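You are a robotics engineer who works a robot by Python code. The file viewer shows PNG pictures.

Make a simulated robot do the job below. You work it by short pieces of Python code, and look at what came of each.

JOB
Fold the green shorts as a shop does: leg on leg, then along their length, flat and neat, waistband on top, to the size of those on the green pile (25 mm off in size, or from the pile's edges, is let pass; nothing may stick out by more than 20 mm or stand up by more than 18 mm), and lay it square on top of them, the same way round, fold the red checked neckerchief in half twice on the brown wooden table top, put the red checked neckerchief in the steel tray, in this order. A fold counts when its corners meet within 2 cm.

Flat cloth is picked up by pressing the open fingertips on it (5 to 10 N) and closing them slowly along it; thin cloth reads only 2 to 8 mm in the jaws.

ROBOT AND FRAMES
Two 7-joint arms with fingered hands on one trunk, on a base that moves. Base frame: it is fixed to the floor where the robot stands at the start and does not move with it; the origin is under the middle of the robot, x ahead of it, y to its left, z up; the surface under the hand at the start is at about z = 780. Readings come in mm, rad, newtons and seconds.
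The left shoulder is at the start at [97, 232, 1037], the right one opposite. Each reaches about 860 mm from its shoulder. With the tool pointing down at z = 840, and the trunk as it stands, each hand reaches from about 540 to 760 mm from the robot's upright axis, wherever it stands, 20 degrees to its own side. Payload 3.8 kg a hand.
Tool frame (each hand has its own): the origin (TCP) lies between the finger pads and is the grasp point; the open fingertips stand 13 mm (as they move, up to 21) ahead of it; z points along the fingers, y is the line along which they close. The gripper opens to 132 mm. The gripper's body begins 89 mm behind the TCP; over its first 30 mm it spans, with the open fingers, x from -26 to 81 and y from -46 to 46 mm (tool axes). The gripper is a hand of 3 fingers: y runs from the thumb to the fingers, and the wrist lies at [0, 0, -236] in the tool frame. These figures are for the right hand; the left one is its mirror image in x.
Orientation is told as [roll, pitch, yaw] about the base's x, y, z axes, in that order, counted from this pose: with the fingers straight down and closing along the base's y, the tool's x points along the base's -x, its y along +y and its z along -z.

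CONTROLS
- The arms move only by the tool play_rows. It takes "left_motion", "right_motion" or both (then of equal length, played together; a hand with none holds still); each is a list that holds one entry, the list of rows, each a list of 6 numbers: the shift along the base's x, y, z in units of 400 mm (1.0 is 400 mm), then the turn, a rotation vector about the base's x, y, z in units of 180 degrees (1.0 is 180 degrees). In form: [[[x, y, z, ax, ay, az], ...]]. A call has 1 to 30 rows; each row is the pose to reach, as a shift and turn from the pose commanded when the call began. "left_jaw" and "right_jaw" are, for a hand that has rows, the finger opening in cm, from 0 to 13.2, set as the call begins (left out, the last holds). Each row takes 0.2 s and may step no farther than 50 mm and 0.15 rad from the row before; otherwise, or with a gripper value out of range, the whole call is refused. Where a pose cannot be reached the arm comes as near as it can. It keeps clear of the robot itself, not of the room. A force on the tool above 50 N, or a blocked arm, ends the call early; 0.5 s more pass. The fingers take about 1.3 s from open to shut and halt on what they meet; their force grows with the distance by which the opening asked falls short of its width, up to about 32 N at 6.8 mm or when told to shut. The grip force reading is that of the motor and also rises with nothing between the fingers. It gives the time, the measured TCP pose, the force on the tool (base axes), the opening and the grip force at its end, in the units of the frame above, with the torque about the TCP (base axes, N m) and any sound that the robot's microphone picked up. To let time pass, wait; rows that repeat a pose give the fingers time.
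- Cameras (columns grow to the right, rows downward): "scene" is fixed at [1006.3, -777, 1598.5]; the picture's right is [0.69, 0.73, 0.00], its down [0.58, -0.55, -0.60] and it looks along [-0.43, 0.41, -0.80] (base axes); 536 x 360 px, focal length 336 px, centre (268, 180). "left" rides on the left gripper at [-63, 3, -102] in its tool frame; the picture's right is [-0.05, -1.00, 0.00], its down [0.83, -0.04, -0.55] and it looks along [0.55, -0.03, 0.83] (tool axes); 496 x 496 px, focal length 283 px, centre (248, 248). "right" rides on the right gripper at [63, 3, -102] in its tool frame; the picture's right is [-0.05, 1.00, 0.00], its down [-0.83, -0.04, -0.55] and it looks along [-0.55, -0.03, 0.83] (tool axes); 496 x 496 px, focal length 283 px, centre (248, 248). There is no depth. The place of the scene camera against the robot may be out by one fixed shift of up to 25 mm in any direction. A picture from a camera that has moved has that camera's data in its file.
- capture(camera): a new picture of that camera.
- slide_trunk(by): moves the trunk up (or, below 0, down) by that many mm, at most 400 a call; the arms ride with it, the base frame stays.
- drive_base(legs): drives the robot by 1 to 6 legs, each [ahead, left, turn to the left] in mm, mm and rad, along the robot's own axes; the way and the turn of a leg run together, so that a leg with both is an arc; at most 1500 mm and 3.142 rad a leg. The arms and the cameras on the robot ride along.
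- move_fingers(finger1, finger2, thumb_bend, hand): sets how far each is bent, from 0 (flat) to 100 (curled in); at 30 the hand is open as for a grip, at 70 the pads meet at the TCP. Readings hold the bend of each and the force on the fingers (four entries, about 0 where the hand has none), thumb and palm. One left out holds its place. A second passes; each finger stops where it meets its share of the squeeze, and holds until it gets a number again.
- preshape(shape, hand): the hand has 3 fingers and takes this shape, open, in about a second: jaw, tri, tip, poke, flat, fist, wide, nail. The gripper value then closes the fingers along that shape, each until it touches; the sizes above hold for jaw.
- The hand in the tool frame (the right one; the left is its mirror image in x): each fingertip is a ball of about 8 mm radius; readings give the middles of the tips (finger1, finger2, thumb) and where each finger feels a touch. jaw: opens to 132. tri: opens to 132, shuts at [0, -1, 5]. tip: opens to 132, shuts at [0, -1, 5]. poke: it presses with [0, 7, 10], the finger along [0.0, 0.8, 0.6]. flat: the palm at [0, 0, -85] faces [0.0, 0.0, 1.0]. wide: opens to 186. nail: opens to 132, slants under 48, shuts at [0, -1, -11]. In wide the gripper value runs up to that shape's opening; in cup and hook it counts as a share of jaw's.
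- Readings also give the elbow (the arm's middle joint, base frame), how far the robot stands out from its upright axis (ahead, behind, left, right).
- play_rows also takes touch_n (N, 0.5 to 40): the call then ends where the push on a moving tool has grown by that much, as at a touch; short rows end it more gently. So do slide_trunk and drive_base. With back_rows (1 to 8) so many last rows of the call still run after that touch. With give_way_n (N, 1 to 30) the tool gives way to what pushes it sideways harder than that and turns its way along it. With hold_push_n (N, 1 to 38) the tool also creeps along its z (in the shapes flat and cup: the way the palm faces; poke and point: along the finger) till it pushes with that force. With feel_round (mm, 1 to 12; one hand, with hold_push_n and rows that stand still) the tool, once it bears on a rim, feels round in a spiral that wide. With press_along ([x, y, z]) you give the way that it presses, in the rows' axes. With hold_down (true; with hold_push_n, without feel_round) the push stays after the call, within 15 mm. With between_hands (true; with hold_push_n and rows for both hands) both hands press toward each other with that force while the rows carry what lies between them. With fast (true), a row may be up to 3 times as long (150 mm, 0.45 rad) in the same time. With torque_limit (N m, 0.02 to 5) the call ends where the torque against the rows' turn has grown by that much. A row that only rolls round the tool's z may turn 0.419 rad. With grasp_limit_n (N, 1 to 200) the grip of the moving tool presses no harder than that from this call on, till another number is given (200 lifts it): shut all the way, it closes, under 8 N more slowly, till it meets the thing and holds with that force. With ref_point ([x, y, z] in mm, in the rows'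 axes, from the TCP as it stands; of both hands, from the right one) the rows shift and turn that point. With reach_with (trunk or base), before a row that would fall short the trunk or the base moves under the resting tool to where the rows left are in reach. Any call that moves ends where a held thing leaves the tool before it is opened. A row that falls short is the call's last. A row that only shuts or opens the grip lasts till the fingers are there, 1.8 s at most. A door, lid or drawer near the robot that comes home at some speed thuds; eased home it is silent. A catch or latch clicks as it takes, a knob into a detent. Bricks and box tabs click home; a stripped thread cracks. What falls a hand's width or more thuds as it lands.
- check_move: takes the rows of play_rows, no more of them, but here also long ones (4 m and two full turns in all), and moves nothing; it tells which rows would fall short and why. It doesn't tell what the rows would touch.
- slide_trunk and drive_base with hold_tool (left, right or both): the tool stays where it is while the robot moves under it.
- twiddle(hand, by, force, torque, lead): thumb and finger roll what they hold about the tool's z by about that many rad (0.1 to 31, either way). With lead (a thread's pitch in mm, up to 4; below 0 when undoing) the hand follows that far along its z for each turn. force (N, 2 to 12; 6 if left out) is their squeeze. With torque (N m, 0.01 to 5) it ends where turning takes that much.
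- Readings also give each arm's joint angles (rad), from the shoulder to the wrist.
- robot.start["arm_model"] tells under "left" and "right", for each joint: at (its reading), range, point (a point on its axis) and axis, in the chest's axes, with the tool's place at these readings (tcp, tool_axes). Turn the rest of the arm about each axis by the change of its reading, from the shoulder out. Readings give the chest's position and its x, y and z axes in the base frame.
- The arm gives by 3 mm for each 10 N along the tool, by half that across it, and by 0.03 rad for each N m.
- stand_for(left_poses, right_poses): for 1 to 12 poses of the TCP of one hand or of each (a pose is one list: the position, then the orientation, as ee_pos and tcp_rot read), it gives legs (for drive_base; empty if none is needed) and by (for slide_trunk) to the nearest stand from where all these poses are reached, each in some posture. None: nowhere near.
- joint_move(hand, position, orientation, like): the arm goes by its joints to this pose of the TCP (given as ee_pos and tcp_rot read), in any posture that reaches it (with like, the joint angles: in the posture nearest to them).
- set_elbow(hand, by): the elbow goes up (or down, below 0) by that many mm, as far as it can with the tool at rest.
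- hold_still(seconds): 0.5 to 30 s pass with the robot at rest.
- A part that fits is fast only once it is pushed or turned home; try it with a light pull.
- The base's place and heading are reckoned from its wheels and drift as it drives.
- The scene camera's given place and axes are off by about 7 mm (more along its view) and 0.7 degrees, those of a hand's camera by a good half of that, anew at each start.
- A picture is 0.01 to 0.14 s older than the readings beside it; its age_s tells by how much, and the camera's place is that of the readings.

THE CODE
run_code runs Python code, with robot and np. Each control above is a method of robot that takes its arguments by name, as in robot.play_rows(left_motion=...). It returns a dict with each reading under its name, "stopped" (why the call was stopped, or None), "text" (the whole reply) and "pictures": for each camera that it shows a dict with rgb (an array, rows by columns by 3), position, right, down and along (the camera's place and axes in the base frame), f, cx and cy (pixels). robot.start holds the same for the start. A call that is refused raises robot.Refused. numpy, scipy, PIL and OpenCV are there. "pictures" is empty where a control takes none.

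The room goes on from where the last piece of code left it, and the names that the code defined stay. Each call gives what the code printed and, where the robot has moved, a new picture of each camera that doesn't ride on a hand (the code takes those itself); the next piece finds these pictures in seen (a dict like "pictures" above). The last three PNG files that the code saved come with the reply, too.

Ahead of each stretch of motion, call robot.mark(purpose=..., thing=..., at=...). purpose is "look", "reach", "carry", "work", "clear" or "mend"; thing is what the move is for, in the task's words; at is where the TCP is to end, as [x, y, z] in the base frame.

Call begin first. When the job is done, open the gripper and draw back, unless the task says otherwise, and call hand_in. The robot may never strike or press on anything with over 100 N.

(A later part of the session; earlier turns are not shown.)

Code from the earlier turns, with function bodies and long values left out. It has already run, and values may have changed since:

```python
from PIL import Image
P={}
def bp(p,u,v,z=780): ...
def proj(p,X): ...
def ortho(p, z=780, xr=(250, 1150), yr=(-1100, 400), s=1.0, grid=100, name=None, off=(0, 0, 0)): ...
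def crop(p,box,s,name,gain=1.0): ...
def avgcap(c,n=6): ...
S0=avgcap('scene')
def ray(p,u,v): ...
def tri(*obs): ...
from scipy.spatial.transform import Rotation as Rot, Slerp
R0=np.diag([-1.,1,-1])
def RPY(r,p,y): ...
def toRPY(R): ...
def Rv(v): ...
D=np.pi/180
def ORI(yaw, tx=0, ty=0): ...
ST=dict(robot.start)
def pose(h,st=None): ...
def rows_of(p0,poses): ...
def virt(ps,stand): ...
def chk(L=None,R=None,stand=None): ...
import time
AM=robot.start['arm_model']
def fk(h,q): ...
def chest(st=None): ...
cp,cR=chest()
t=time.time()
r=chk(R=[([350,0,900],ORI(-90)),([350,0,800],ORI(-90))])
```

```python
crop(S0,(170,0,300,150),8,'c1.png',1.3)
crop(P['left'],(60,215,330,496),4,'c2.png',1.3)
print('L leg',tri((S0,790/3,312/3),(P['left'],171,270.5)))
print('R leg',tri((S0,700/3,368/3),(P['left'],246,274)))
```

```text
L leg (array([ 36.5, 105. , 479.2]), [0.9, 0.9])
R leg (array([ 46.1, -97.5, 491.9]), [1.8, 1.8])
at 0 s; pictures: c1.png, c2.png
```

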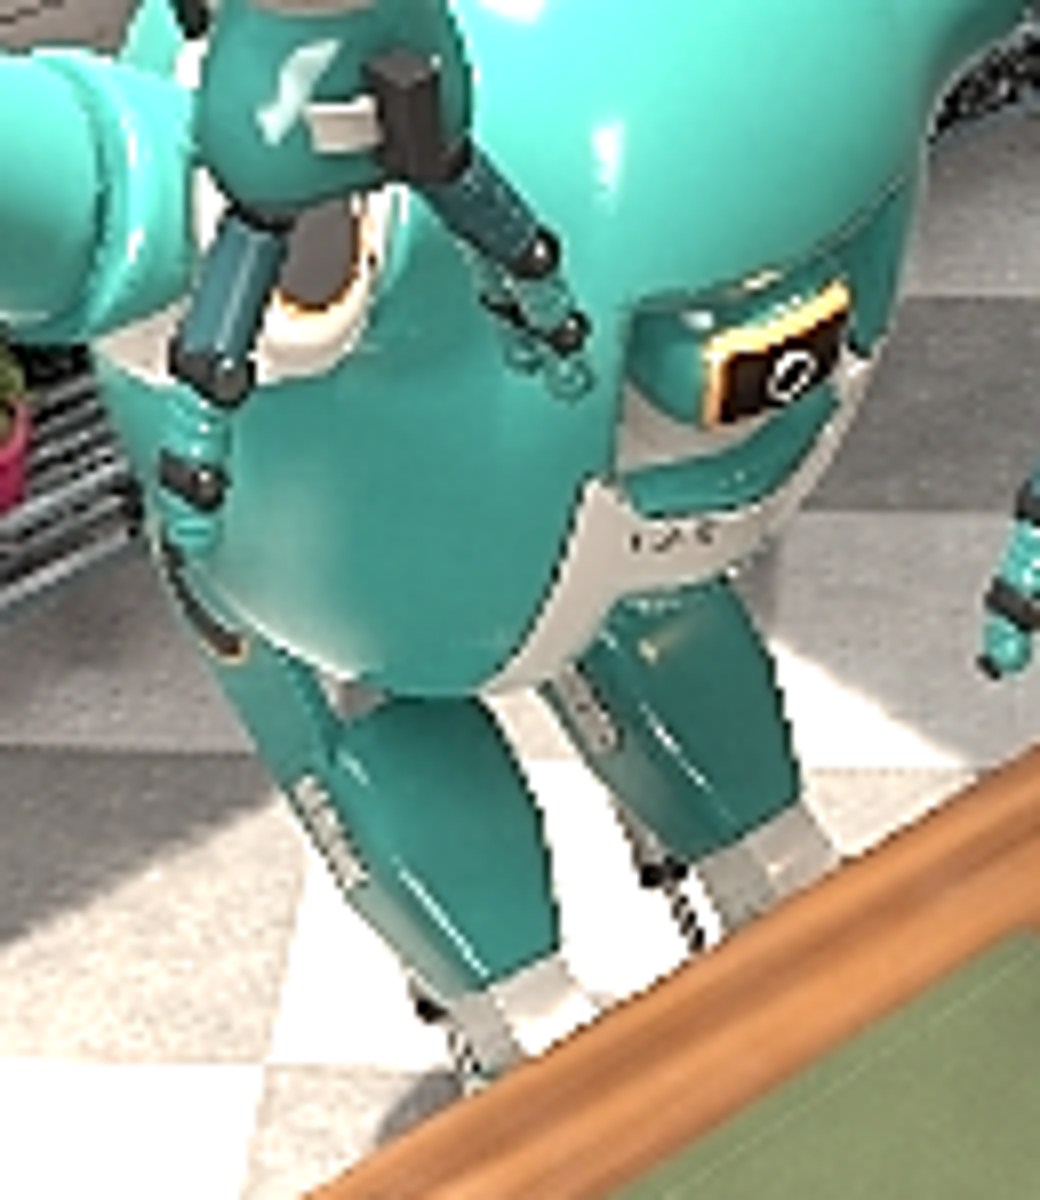

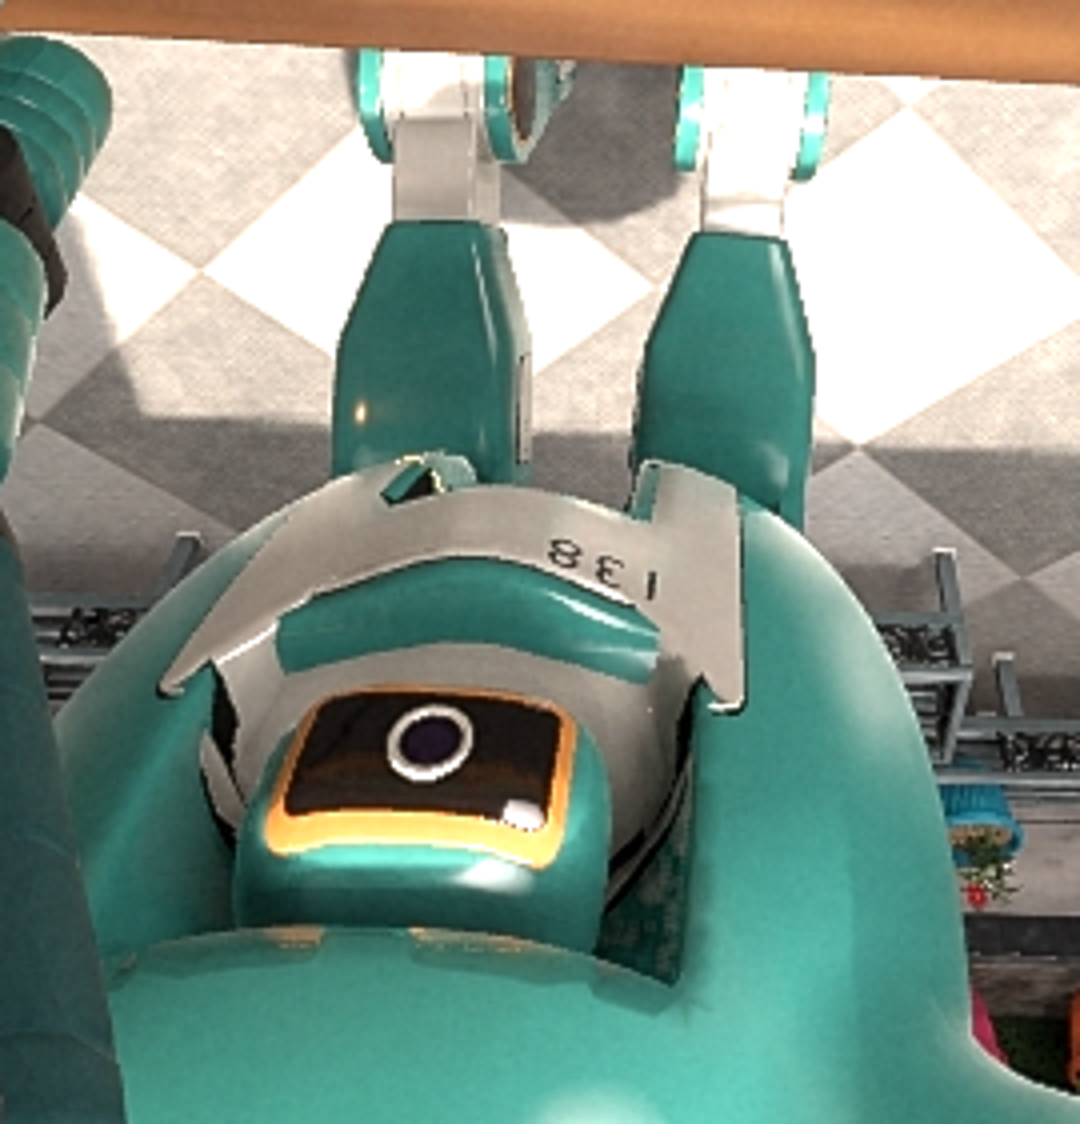

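```python
print('138',tri((S0,254.4,67.5),(P['left'],212,358)))
print('bib R top corner',tri((S0,170+593/8,482/8),(P['left'],60+728/4,215+708/4)))
print('bib R bottom',tri((S0,170+485/8,692/8),(P['left'],60+690/4,215+470/4)))
print('cam top',tri((S0,170+760/8,278/8),(P['left'],60+470/4,215+935/4)))
# fast FK / IK
def rotm(a,t):
    K=np.array([[0,-a[2],a[1]],[a[2],0,-a[0]],[-a[1],a[0],0]]); return np.eye(3)+np.sin(t)*K+(1-np.cos(t))*K@K
MOD={h:dict(ax=np.array(AM[h]['axis'])/np.linalg.norm(AM[h]['axis'],axis=1)[:,None],pt=np.array(AM[h]['point']),at=np.array(AM[h]['at']),tcp=np.array(AM[h]['tcp']),T=np.array(AM[h]['tool_axes']).T,rng=np.array(AM[h]['range'])) for h in AM}
def fkj(h,q):
    m=MOD[h];R=np.eye(3);t=np.zeros(3);pts=np.zeros((7,3));axs=np.zeros((7,3))
    for i in range(7):
        p=m['pt'][i];pts[i]=R@p+t;axs[i]=R@m['ax'][i]
        Ri=rotm(m['ax'][i],q[i]-m['at'][i]);t=R@(p-Ri@p)+t;R=R@Ri
    return R@m['tcp']+t,R@m['T'],pts,axs
def ik(h,p,R,q0,ch=None,it=60,marg=0.05):
    cp,cR=ch or chest(); p=cR.T@(np.array(p)-cp);R=cR.T@R
    q=np.array(q0,float);lo=MOD[h]['rng'][:,0]+marg;hi=MOD[h]['rng'][:,1]-marg
    for k in range(it):
        x,Rx,pts,axs=fkj(h,q)
        e=np.r_[(p-x)/300,Rot.from_matrix(R@Rx.T).as_rotvec()]
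        if np.linalg.norm(e)<2e-3: break
        J=np.r_[np.cross(axs,x-pts).T/300,axs.T]
        w=np.ones(7)
        for _ in range(2):
            Jw=J*w;dq=w*(Jw.T@np.linalg.solve(Jw@Jw.T+0.002*np.eye(6),e))
            b=((q<=lo+1e-6)&(dq<0))|((q>=hi-1e-6)&(dq>0))
            if not b.any():break
            w[b]=0
        n=np.abs(dq).max()
        q=np.clip(q+dq*min(1,0.4/max(n,1e-9)),lo,hi)
    return q,np.linalg.norm(e),pts@cR.T+cp
rng=np.random.default_rng(0)
def allik(h,p,R,n=20):
    out=[]
    for i in range(n):
        q,e,pts=ik(h,p,R,rng.uniform(MOD[h]['rng'][:,0],MOD[h]['rng'][:,1]))
        if e<3e-3: out.append((q,pts))
    return out
for p in [[400,-100,795],[400,50,795],[500,0,795]]:
    print(p)
    for q,pts in allik('right',p,ORI(-90))[:8]: print('  ',q.round(2),pts[3].round())
```

```text
138 (array([152.5, -44.3, 821.7]), [2.3, 2.3])
bib R top corner (array([149.1, -89.6, 871.2]), [1.3, 1.3])
bib R bottom (array([ 19.2, -69.9, 667.5]), [0.5, 0.5])
cam top (array([191.1, -22.8, 958.3]), [1.9, 1.9])
[400, -100, 795]
   [ 1.73  0.98 -1.02  2.21 -1.61  1.73 -1.55] [ 377. -394.  985.]
   [ 2.5   1.05 -1.94  2.22 -1.37  1.07 -1.6 ] [ 363. -363. 1169.]
   [ 1.57  0.87 -0.81  2.2   1.45 -1.92  1.57] [ 372. -381.  932.]
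   [ 1.83  1.03 -1.13  2.21  1.56 -1.64  1.59] [ 378. -398. 1011.]
   [ 1.55  0.85 -0.78  2.2   1.44 -1.95  1.57] [ 371. -377.  924.]
   [ 2.89  0.81 -2.43  2.2   2.07 -0.66  1.34] [ 331. -282. 1258.]
[400, 50, 795]
   [ 1.8   0.47 -1.01  1.87 -1.76  1.88 -1.43] [ 412. -237.  947.]
   [ 1.79  0.46 -0.99  1.87 -1.78  1.9  -1.43] [ 410. -235.  941.]
   [ 1.97  0.56 -1.2   1.88  1.51 -1.67  1.74] [ 421. -247. 1004.]
[500, 0, 795]
   [ 2.64  0.6  -2.16  1.64 -0.93  0.94 -1.97] [ 381. -221. 1194.]
   [ 2.57  0.64 -2.06  1.65  2.11 -1.    1.23] [ 389. -236. 1178.]
   [ 2.38  0.71 -1.79  1.65  1.89 -1.2   1.33] [ 406. -266. 1131.]
   [ 1.85  0.63 -1.03  1.65 -1.74  1.78 -1.77] [ 414. -281.  975.]
   [ 2.29  0.73 -1.66  1.65  1.8  -1.3   1.36] [ 411. -276. 1105.]
   [ 2.73  0.53 -2.3   1.64 -0.76  0.84 -2.08] [ 368. -197. 1213.]
   [ 1.75  0.56 -0.89  1.64  1.3  -1.9   1.35] [ 409. -271.  943.]
   [ 2.42  0.7  -1.84  1.65  1.93 -1.16  1.32] [ 403. -262. 1140.]
at 0 s; pictures: none, as the robot has not moved
```

```python
R_=P['right']
for u,v in [(808,172),(188,205),(135,203)]: print('leg foot',bp(R_,u/2,v/2,0).round())
crop(R_,(380,60,496,130),10,'c1.png',1.6)
crop(R_,(0,80,130,150),10,'c2.png',1.6)
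ortho(S0,z=784,xr=(400,950),yr=(-400,300),s=2,grid=50,name='o1.png')
print('table corner',bp(S0,1040/3,192/3),bp(S0,122/3,758/3))
print('knee',bp(P['left'],170,235,400),bp(P['left'],170,228,400))
```

```text
leg foot [374. 222.   0.]
leg foot [ 364. -921.   -0.]
leg foot [  355. -1019.     0.]
table corner [351.98158242 283.65435915 780.        ] [ 326.33931636 -954.181638    780.        ]
knee [ 98.80186266 119.3304609  400.        ] [121.57733178 117.02793315 400.        ]
at 0 s; pictures: c1.png, c2.png, o1.png
```

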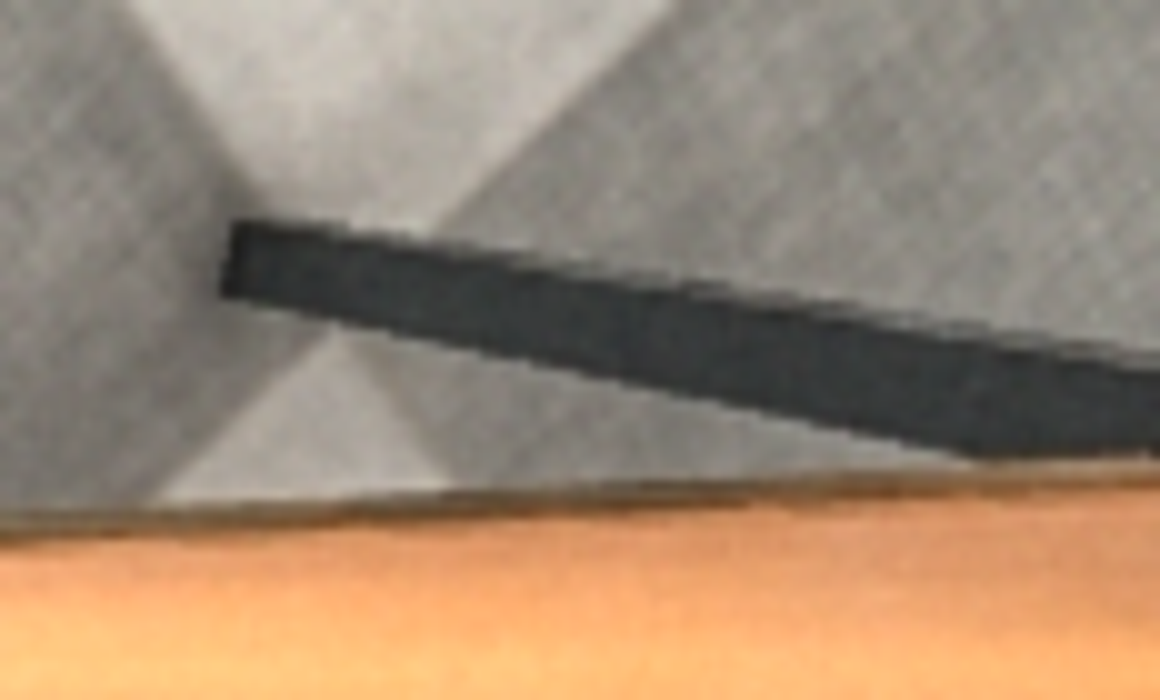

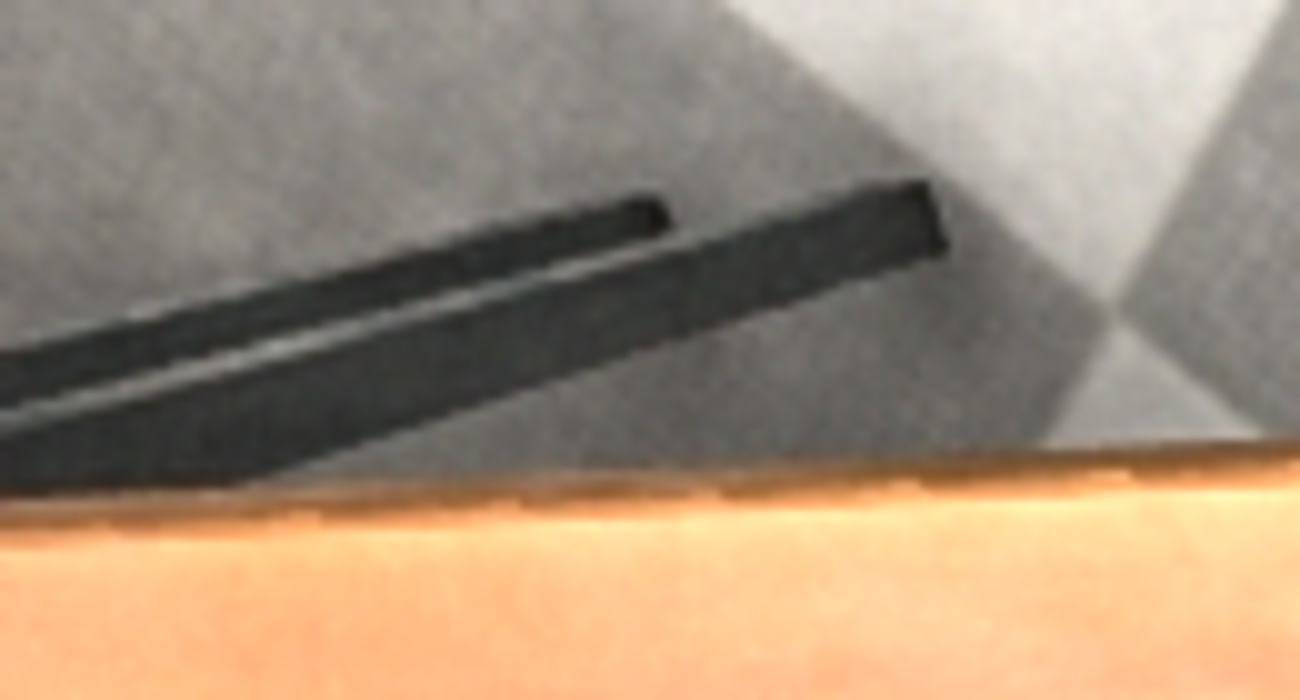

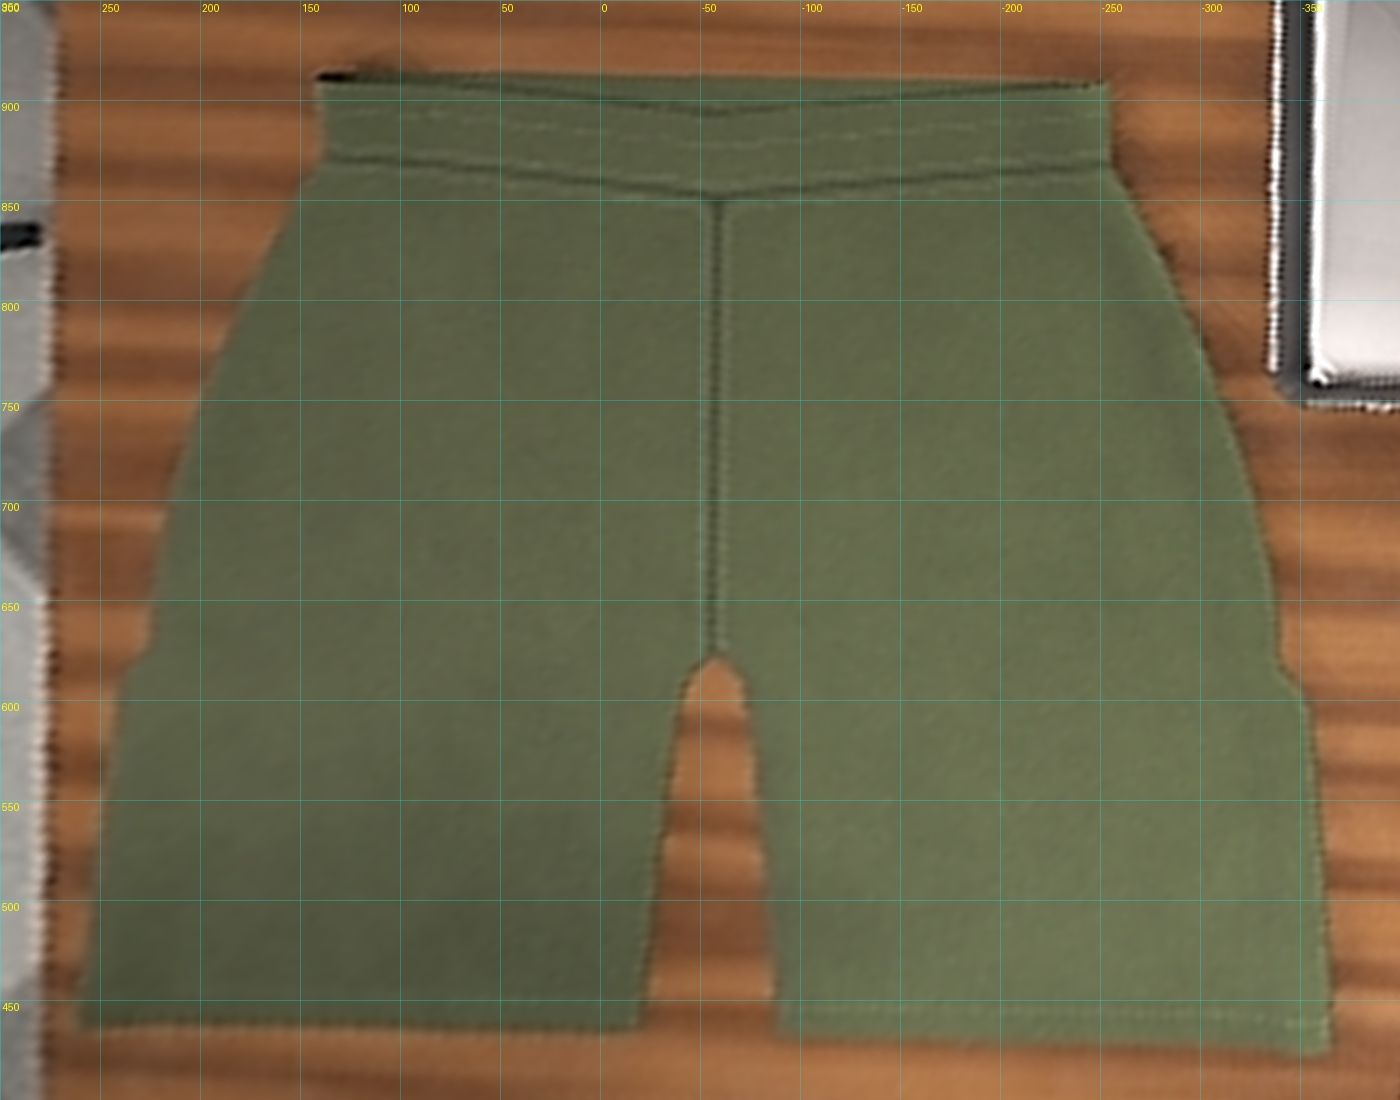

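```python
def short(r):
    t=r['text']; return '\n'.join(l for l in t.split('\n') if 'fingertips' not in l)
for stand in [(180,470,-60),(160,480,-55),(200,520,-65),(130,440,-50),(220,560,-70)]:
    s=(stand[0],stand[1],stand[2]*D)
    for yl in [-90,90]:
        r=chk(L=[([880,120,900],ORI(yl)),([880,120,800],ORI(yl))],R=[([462,238,900],ORI(-90)),([462,238,800],ORI(-90))],stand=s)
        print(stand,yl,short(r))
```

```text
(180, 470, -60) -90 right hand would fall short: row 1, 2 (row 1: joint 2 at its end (1 is at the shoulder); short by 251.0 mm and 0.244 rad; another posture of the arm reaches the last pose; with reach_with the robot looks for a place from which the rows are in reach)
(180, 470, -60) 90 right hand would fall short: row 1, 2 (row 1: joint 2 at its end (1 is at the shoulder); short by 252.0 mm and 0.244 rad; another posture of the arm reaches the last pose; with reach_with the robot looks for a place from which the rows are in reach)
(160, 480, -55) -90 left hand would fall short: row 1, 2 (row 1: the arm is stretched; short by 21.0 mm and 0.017 rad; the last pose is in reach with the trunk moved by -50.0 mm; with reach_with the robot looks for a place from which the rows are in reach)
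right hand would fall short: row 1, 2 (row 1: joint 2 at its end (1 is at the shoulder); short by 237.0 mm and 0.297 rad; another posture of the arm reaches the last pose; with reach_with the robot looks for a place from which the rows are in reach)
(160, 480, -55) 90 left hand would fall short: row 1, 2 (row 1: the arm is stretched; short by 20.0 mm and 0.087 rad; the last pose is in reach with the trunk moved by -50.0 mm; with reach_with the robot looks for a place from which the rows are in reach)
right hand would fall short: row 1, 2 (row 1: joint 2 at its end (1 is at the shoulder); short by 237.0 mm and 0.297 rad; another posture of the arm reaches the last pose; with reach_with the robot looks for a place from which the rows are in reach)
(200, 520, -65) -90 right hand would fall short: row 1, 2 (row 1: joint 2 at its end (1 is at the shoulder); short by 246.0 mm and 0.209 rad; another posture of the arm reaches the last pose; with reach_with the robot looks for a place from which the rows are in reach)
(200, 520, -65) 90 right hand would fall short: row 1, 2 (row 1: joint 2 at its end (1 is at the shoulder); short by 246.0 mm and 0.227 rad; another posture of the arm reaches the last pose; with reach_with the robot looks for a place from which the rows are in reach)
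(130, 440, -50) -90 left hand would fall short: row 1, 2 (row 1: the arm is stretched; short by 46.0 mm and 0.052 rad; no clear posture reaches the last pose from here; it does with the base 100.0 mm ahead and 0.0 to the left; it does with the tool turned by [0.401, -0.332, 0.0] rad about the base axes; with reach_with the robot looks for a place from which the rows are in reach)
right hand would fall short: row 1, 2 (row 1: joint 2 at its end (1 is at the shoulder); short by 253.0 mm and 0.349 rad; another posture of the arm reaches the last pose; with reach_with the robot looks for a place from which the rows are in reach)
(130, 440, -50) 90 left hand would fall short: row 1, 2 (row 1: the arm is stretched; short by 45.0 mm and 0.192 rad; no clear posture reaches the last pose from here; it does with the base 100.0 mm ahead and 0.0 to the left; it does with the tool turned by [0.401, -0.332, 0.0] rad about the base axes; with reach_with the robot looks for a place from which the rows are in reach)
right hand would fall short: row 1, 2 (row 1: joint 2 at its end (1 is at the shoulder); short by 253.0 mm and 0.349 rad; another posture of the arm reaches the last pose; with reach_with the robot looks for a place from which the rows are in reach)
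(220, 560, -70) -90 right hand would fall short: row 1, 2 (row 1: joint 2 at its end (1 is at the shoulder); short by 248.0 mm and 0.157 rad; another posture of the arm reaches the last pose; with reach_with the robot looks for a place from which the rows are in reach)
(220, 560, -70) 90 right hand would fall short: row 1, 2 (row 1: joint 2 at its end (1 is at the shoulder); short by 248.0 mm and 0.157 rad; another posture of the arm reaches the last pose; with reach_with the robot looks for a place from which the rows are in reach)
at 0 s; pictures: scene
```

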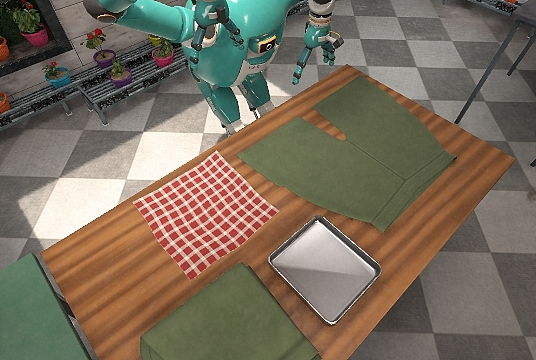

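```python
def interp(p0,p1,n):
    sl=Slerp([0,1],Rot.from_matrix([p0[1],p1[1]]))
    return [(np.array(p0[0])+(np.array(p1[0])-p0[0])*t,sl(t).as_matrix()) for t in np.arange(1,n+1)/n]
def follow(h,q,ps,start,n=8,show=True):
    cur=start
    for P_ in ps:
        P_=(np.array(P_[0],float),P_[1])
        for p,R in interp(cur,P_,n): q,e,pts=ik(h,p,R,q)
        cur=P_
        if show: print(' ',h,np.round(P_[0]),q.round(2),'err %.3f'%e,'elbow',pts[3].round())
    return q,cur
def arc(stand,c,a):
    v=Rv([0,0,a])[:2,:2]@(np.array(stand[:2])-c)+c
    return (v[0],v[1],stand[2]+a)
s1=(180,500,-65*D); s2=arc(s1,np.array([1580,-58]),24.5*D); print(s2[0],s2[1],s2[2]/D)
for yl in [90,-90]:
    Ls=virt([([872,120,900],ORI(yl)),([872,120,800],ORI(yl)),([872,92,890],ORI(yl,10,-20))],s1)+virt([([872,-208,890],ORI(yl+24,10,-20)),([872,-240,810],ORI(yl,45,-25))],s2)
    follow('left',ST['left_joint angles'],Ls,pose('left'))
Rs=virt([([462,238,900],ORI(-90)),([462,238,800],ORI(-90)),([462,180,960],ORI(-90,15,0))],s1)+virt([([462,-296,960],ORI(-90+24,15,0)),([462,-355,810],ORI(-90,55,0))],s2)
sols=allik('right',*Rs[0],n=40)
for q,pts in sols: print(q.round(2),pts[3].round())
print(short(chk(R=Rs[:2])))
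```

```text
74.65539137065821 -130.81215056962353 -40.5
  left [637. 466. 900.] [ 2.1   1.26 -1.4   0.78 -1.43  1.71  1.14] err 0.000 elbow [ 342.  438. 1092.]
  left [637. 466. 800.] [ 1.91  1.27 -1.4   0.88 -1.4   1.51  1.18] err 0.000 elbow [ 338.  451. 1051.]
  left [662. 454. 890.] [ 2.16  1.13 -1.55  0.88 -1.71  1.69  1.33] err 0.002 elbow [ 368.  402. 1094.]
  left [656. 459. 890.] [ 2.13  1.31 -1.51  1.19 -1.73  1.56  1.47] err 0.000 elbow [ 331.  448. 1099.]
  left [677. 434. 810.] [ 2.01  0.64 -1.79  0.4  -1.94  1.71  0.9 ] err 0.002 elbow [ 419.  273. 1007.]
  left [637. 466. 900.] [ 2.01  1.24 -1.18  0.78 -1.58  1.77 -2.  ] err 0.000 elbow [ 345.  439. 1077.]
  left [637. 466. 800.] [ 1.81  1.25 -1.17  0.88 -1.54  1.58 -1.95] err 0.000 elbow [ 338.  452. 1033.]
  left [662. 454. 890.] [ 2.06  1.12 -1.33  0.88 -1.85  1.76 -1.83] err 0.000 elbow [ 370.  404. 1076.]
  left [656. 459. 890.] [ 2.    1.3  -1.28  1.18 -1.84  1.64 -1.69] err 0.000 elbow [ 334.  451. 1077.]
  left [677. 434. 810.] [ 1.98  0.64 -1.62  0.4  -2.11  1.74 -2.26] err 0.002 elbow [ 418.  275. 1002.]
[ 2.87  0.36 -1.85  1.64 -0.78  1.11 -2.75] [ 324. -132. 1248.]
[ 2.82  0.38 -1.78  1.64  2.3  -1.16  0.44] [ 336. -137. 1237.]
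[ 2.87  0.36 -1.85  1.63  2.36 -1.12  0.39] [ 324. -131. 1248.]
[ 2.16  0.25 -1.01  1.63  1.61 -1.87  0.72] [ 407. -137. 1046.]
[ 2.11  0.21 -0.94  1.63  1.54 -1.95  0.72] [ 405. -130. 1027.]
[ 2.68  0.4  -1.62  1.64 -1.01  1.28 -2.6 ] [ 362. -147. 1205.]
[ 2.74  0.39 -1.69  1.64 -0.94  1.23 -2.64] [ 351. -143. 1219.]
[ 2.13  0.22 -0.96  1.63  1.56 -1.92  0.72] [ 406. -132. 1033.]
[ 2.89  0.36 -1.86  1.64 -0.76  1.1  -2.76] [ 321. -130. 1251.]
[ 2.88  0.36 -1.85  1.63  2.37 -1.11  0.39] [ 323. -131. 1249.]
[ 2.9   0.35 -1.88  1.63 -0.73  1.09 -2.78] [ 317. -128. 1254.]
[ 2.21  0.27 -1.06  1.63 -1.49  1.82 -2.43] [ 407. -141. 1061.]
right hand would fall short: row 1, 2 (row 1: joint 2 at its end (1 is at the shoulder); short by 271.0 mm and 0.209 rad; another posture of the arm reaches the last pose; with reach_with the robot looks for a place from which the rows are in reach)
at 0 s; pictures: scene
```

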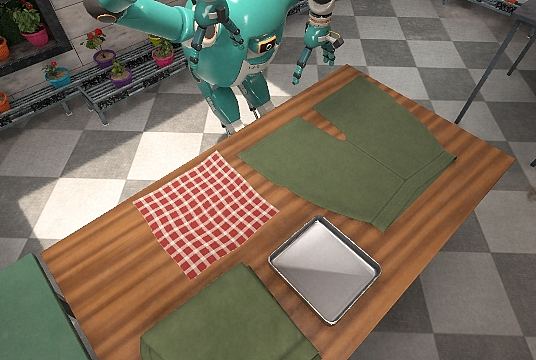

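```python
def upd(r):
    global ST
    for k,v in r.items():
        if k not in('pictures',): ST[k]=v
    return r
def brief(r=None):
    s=ST
    if r is not None: print('stopped:',r['stopped'],'| t',r.get('t'), [ (k,v) for k,v in r.items() if 'short' in k or 'sound' in k or 'heard' in k])
    for h in ['left','right']:
        print(h,s[h+'_ee_pos'],np.round(np.array(s[h+'_tcp_rot'])/D,1),'F',s[h+'_wrist_force'],'open',s[h+'_opening'],'gf',s[h+'_finger_force'],'ff',s[h+'_finger forces'],'q',np.round(s[h+'_joint angles'],2))
    print('base',s['robot x, y, heading'],'chest',s['chest position'])
def twist(a,b):
    dth=b[2]-a[2]; d=Rv([0,0,-a[2]-dth/2])[:2,:2]@(np.array(b[:2])-a[:2])
    if abs(dth)>1e-6: d=d*(dth/2)/np.sin(dth/2)
    return [float(d[0]),float(d[1]),float(dth)]
def densify(p0,wps,smooth=True):
    # waypoints -> fine list of poses, corners rounded
    W=[(np.array(p0[0],float),p0[1])]+[(np.array(p,float),R) for p,R in wps]
    K=40; out=[W[0]]
    for a,b in zip(W[:-1],W[1:]): out+=interp(a,b,K)
    return out
def plan(tracks,step=35,rstep=0.12,round_=10,ease=True):
    # tracks: {hand:[(p,R),...]} with equal numbers of waypoints; gives rows
    F={h:densify(pose(h),w) for h,w in tracks.items()}
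    Pp={h:np.array([p for p,R in f]) for h,f in F.items()}
    N=len(next(iter(F.values())))
    if round_:
        for h in Pp:
            X=Pp[h].copy()
            for i in range(N):
                k=min(round_,i,N-1-i); Pp[h][i]=X[i-k:i+k+1].mean(0)
    Rr={h:Rot.from_matrix([R for p,R in f]) for h,f in F.items()}
    c=np.zeros(N-1)+1e-6
    for h in F:
        c=np.maximum(c,np.linalg.norm(np.diff(Pp[h],axis=0),axis=1)/step)
        c=np.maximum(c,(Rr[h][1:]*Rr[h][:-1].inv()).magnitude()/rstep)
    s=np.r_[0,np.cumsum(c)]
    n=max(1,int(np.ceil(s[-1]+(1.3 if ease and s[-1]>1.5 else 0))))
    v=np.ones(n)
    if ease and n>=4: v[0]=.55;v[-1]=.35;v[-2]=.8
    ts=np.cumsum(v)/v.sum()*s[-1]; idx=np.clip(np.interp(ts,s,np.arange(N)),0,N-1)
    out={}
    for h in F:
        ps=np.stack([np.interp(idx,np.arange(N),Pp[h][:,k]) for k in range(3)],1)
        Rs=Slerp(np.arange(N),Rr[h])(idx).as_matrix()
        out[h]=rows_of(pose(h),list(zip(ps,Rs)))
    return out
def move(L=None,R=None,lj=None,rj=None,step=35,rstep=0.12,round_=10,hold=0,check=True,dry=False,ease=True,**kw):
    tr={h:w for h,w in(('left',L),('right',R)) if w is not None}
    rows=plan(tr,step,rstep,round_,ease)
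    a={h+'_motion':[r+[r[-1]]*hold] for h,r in rows.items()}
    n=len(next(iter(a.values()))[0])
    assert n<=30,n
    if check or dry:
        c=robot.check_move(**a)
        if dry or 'every row' not in c['text']:
            print('CHECK',n,'rows:',short(c)); return None
    if lj is not None:a['left_jaw']=lj
    if rj is not None:a['right_jaw']=rj
    r=upd(robot.play_rows(**a,**kw)); brief(r); return r
def cap(c): return robot.capture(camera=c)['pictures'][c]
def save(p,name,s=2,gain=1.0):
    im=Image.fromarray(np.clip(p['rgb']*gain,0,255).astype('u1')); im.resize((int(im.width*s),int(im.height*s)),Image.LANCZOS).save(name)
leg=twist(ST['robot x, y, heading'],s1); print(leg)
robot.mark(purpose='reach',thing='green shorts',at=[872,120,800])
r=upd(robot.drive_base(legs=[leg])); brief(r); print(r['text'])
save(cap('left'),'l.png');save(cap('right'),'r.png')
```

```text
[-124.1554784721699, 548.1006342202294, -1.1354640137963141]
stopped: None | t 5.5 [('cut short', 'leg 1')]
left [303.6, 47.4, 979.3] [  0.    0.2 -65. ] F [0.2, 0.0, -0.1] open 132.0 gf 0.0 ff [0.1, 0.1, 0.1, 0.1, 0.0, 0.0] q [ 2.39  0.52 -1.17  1.4  -1.29  1.8  -0.1 ]
right [15.3, 56.4, 1080.5] [ -0.2   0.4 -65.2] F [0.0, -0.3, 0.2] open 132.0 gf 0.0 ff [0.0, 0.0, 0.0, 0.0, 0.0, 0.0] q [ 0.94  2.19  0.27  1.93  2.38 -1.92 -0.83]
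base [180.7, 498.2, -1.131] chest [203.8, 452.1, 1025.0]
t: 5.5
left_ee_pos: [303.6, 47.4, 979.3]
left_tcp_rot: [0.0, 0.004, -1.134]
left_wrist_force: [0.2, 0.0, -0.1]
left_moment: [-0.01, 0.04, 0.0]
left_opening: 132.0
left_finger_force: 0.0
left_shape: jaw
left_bend: [30.0, 30.0, 30.0]
left_finger forces: [0.1, 0.1, 0.1, 0.1, 0.0, 0.0]
left_fingertips: [[-11.5, 74.5, 4.5], [11.7, 73.7, 5.0], [-0.3, -75.3, 4.4]]
left_joint angles: [2.393, 0.52, -1.173, 1.403, -1.292, 1.805, -0.101]
left_elbow: [536.0, 219.1, 1139.1]
right_ee_pos: [15.3, 56.4, 1080.5]
right_tcp_rot: [-0.003, 0.007, -1.138]
right_wrist_force: [0.0, -0.3, 0.2]
right_moment: [0.04, 0.0, 0.01]
right_opening: 132.0
right_finger_force: 0.0
right_shape: jaw
right_bend: [30.0, 30.0, 30.0]
right_finger forces: [0.0, 0.0, 0.0, 0.0, 0.0, 0.0]
right_fingertips: [[11.8, 74.3, 5.1], [-12.1, 74.2, 4.8], [0.3, -74.9, 3.8]]
right_joint angles: [0.944, 2.187, 0.267, 1.93, 2.381, -1.918, -0.833]
right_elbow: [-227.0, 180.9, 1197.2]
trunk travel left (down, up): [-325.0, 157.0]
robot x, y, heading: [180.7, 498.2, -1.131]
stands out: [540.0, 280.0, 300.0, 580.0]
chest position: [203.8, 452.1, 1025.0]
chest axes: [[0.3631, -0.7769, -0.5143], [0.9059, 0.4234, 0.0], [0.2177, -0.466, 0.8576]]
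cut short: leg 1
at 5 s; pictures: scene, l.png, r.png
```

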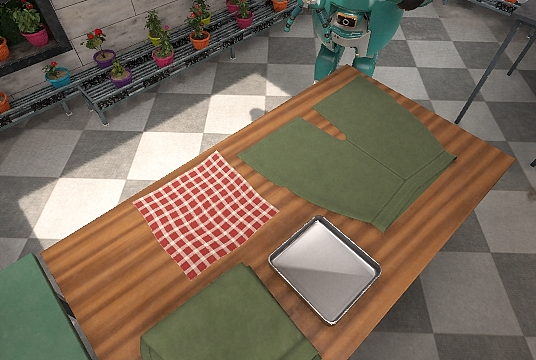

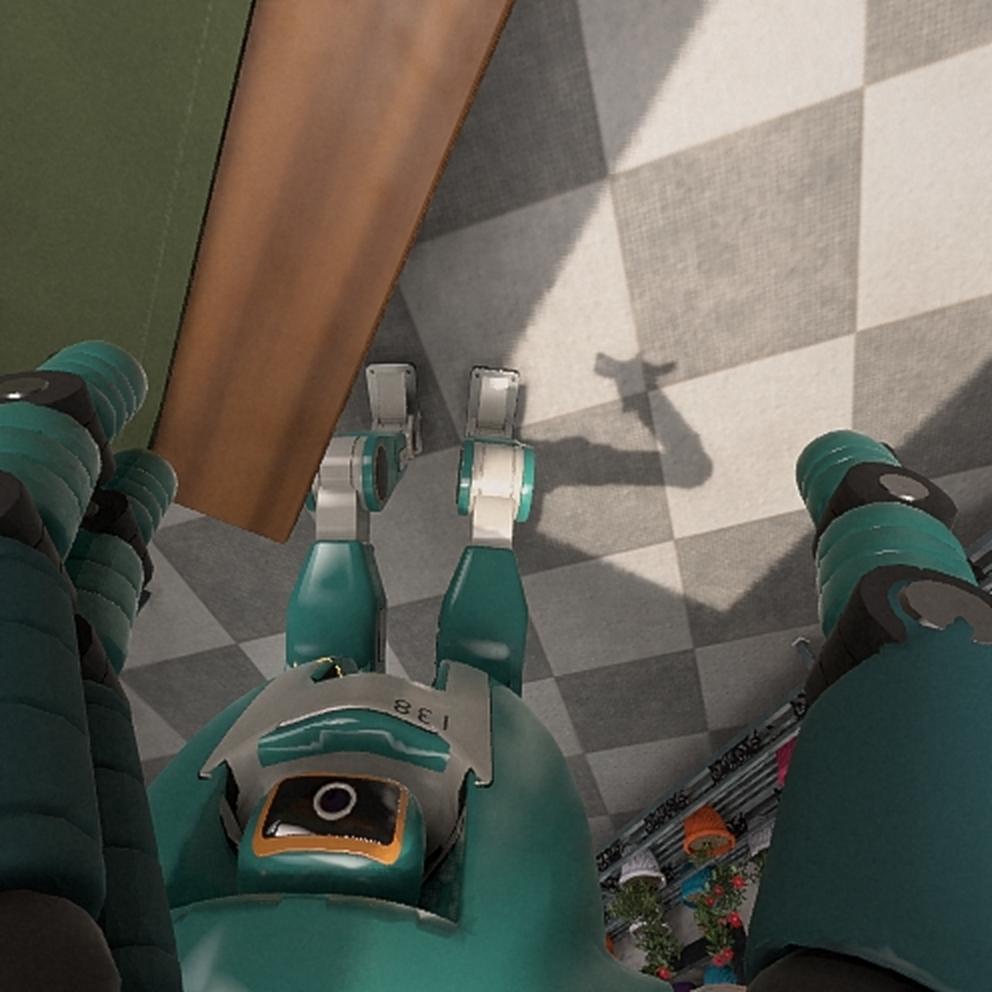

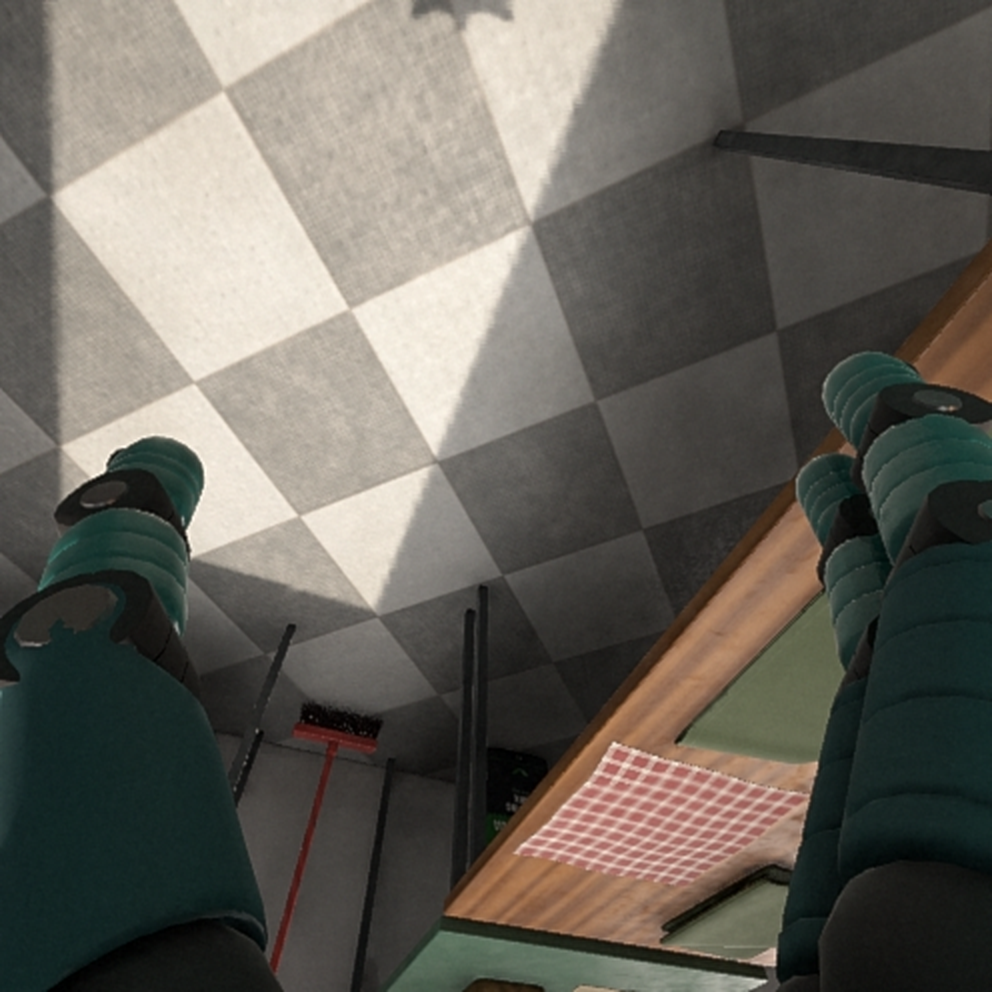

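```python
pl=cap('left');pr=cap('right')
def tob(X):
    b=ST['robot x, y, heading']; return (Rv([0,0,-b[2]])@(X-[b[0],b[1],0])).round()
print('toes',tob(bp(pl,366/2,365/2,25)),tob(bp(pl,519/2,369/2,25)))
print('knee',tob(bp(pl,332/2,436/2,420)),tob(bp(pl,535/2,445/2,420)))
print('table corner',bp(pl,286/2,542/2,780),'leg',bp(pr,720/2,131/2,0),bp(pr,716/2,146/2,0))
print('hem corner',bp(pl,150/2,447/2,783),'hem',bp(pl,250/2,0,783))
robot.mark(purpose='reach',thing='green shorts',at=[872,120,880])
r=move(L=[([620,60,960],ORI(10)),([868,120,880],ORI(90))],lj=4.5,step=45,rstep=0.135)
if r: print(ST['left_fingertips']); save(cap('left'),'l.png')
```

```text
toes [109. 154.  25.] [ 115. -144.   25.]
knee [164. 120. 420.] [ 164. -148.  420.]
table corner [345.91380147 269.75773734 780.        ] leg [358.02299698 247.52814454   0.        ] [364.26614626 225.91828526   0.        ]
hem corner [438.57186597 234.11103917 783.        ] hem [437.65400452   3.4539978  783.        ]
stopped: None | t 10.2 []
left [867.9, 120.2, 879.3] [ 0.2 -0.1 89.9] F [0.7, -4.3, 3.8] open 43.8 gf 0.0 ff [0.1, 0.1, 0.1, 0.1, 0.0, 0.0] q [ 2.09  1.29 -1.48  0.86 -1.37  1.64  1.17]
right [15.2, 56.7, 1080.6] [ -0.2   0.3 -65.2] F [-0.2, 0.0, 0.0] open 132.0 gf 0.2 ff [0.1, 0.0, 0.1, 0.1, 0.1, 0.0] q [ 0.94  2.18  0.26  1.93  2.38 -1.92 -0.83]
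base [180.8, 498.3, -1.133] chest [203.8, 452.5, 1025.8]
[[-12.4, 30.0, 6.0], [11.7, 30.8, 5.8], [0.0, -31.9, 4.7]]
at 10 s; pictures: scene, l.png
```

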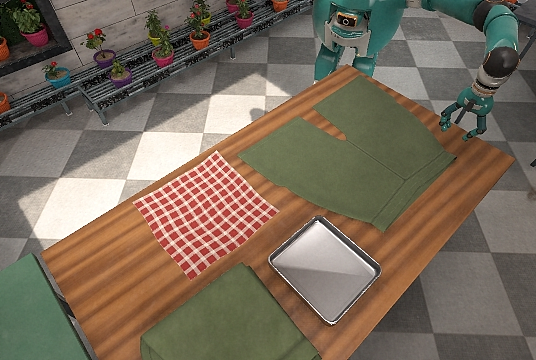

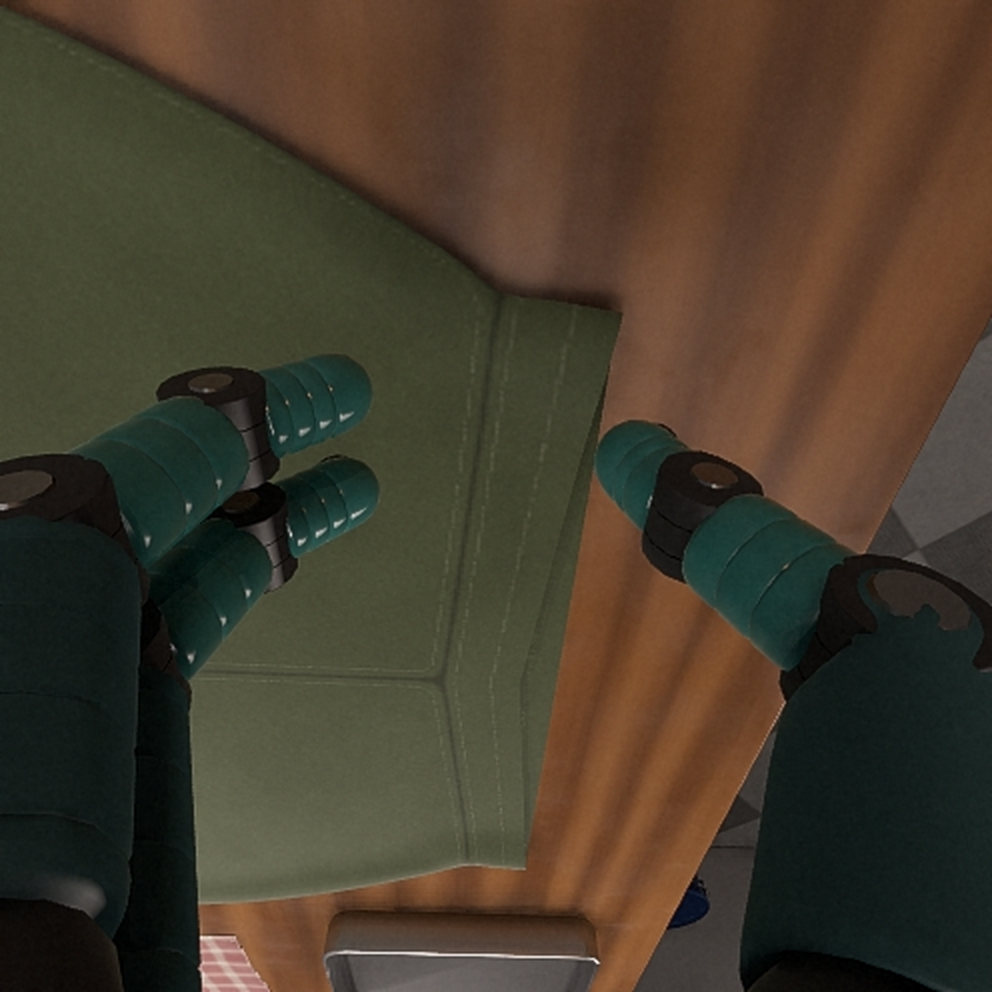

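```python
PL1=cap('left')
ortho(PL1,z=785,xr=(650,1050),yr=(-300,250),s=2,grid=50,name='o1.png')
tgt=np.array([474,228,890.]); Rt=ORI(-90)
q,e,pts=ik('right',tgt,Rt,[2.3,0.3,-1.2,1.63,1.8,-1.7,0.7]); print(q.round(2),e,pts.round())
robot.mark(purpose='reach',thing='green shorts',at=tgt.tolist())
try:
    r=upd(robot.joint_move(hand='right',position=tgt.tolist(),orientation=toRPY(Rt).tolist(),like=q.tolist())); brief(r)
    PR1=cap('right'); save(PR1,'r.png')
    ortho(PR1,z=785,xr=(300,700),yr=(-200,350),s=2,grid=50,name='o2.png')
except robot.Refused as e: print('refused',e)
```

```text
[ 2.3   0.31 -1.21  1.59  1.74 -1.67  0.66] 1.249799987066623e-05 [[  54.  363. 1016.]
 [  13.  311. 1036.]
 [  68.  234. 1051.]
 [ 222.   71. 1092.]
 [ 314.  105. 1106.]
 [ 474.  228. 1126.]
 [ 474.  228. 1071.]]
stopped: None | t 15.3 []
left [867.5, 120.0, 880.0] [ 0.1 -0.1 89.8] F [0.8, -4.3, 3.9] open 43.8 gf 0.1 ff [0.0, 0.0, 0.1, 0.0, 0.1, 0.0] q [ 2.1   1.29 -1.48  0.86 -1.37  1.64  1.17]
right [474.2, 228.0, 890.1] [  0.   -0.1 -90. ] F [-0.3, 0.5, -0.2] open 132.0 gf 0.0 ff [0.0, 0.0, 0.1, 0.0, 0.1, 0.0] q [ 2.3   0.31 -1.2   1.58  1.74 -1.68  0.66]
base [180.8, 498.3, -1.133] chest [203.9, 452.4, 1024.7]
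at 15 s; pictures: scene, o1.png, r.png, o2.png
```

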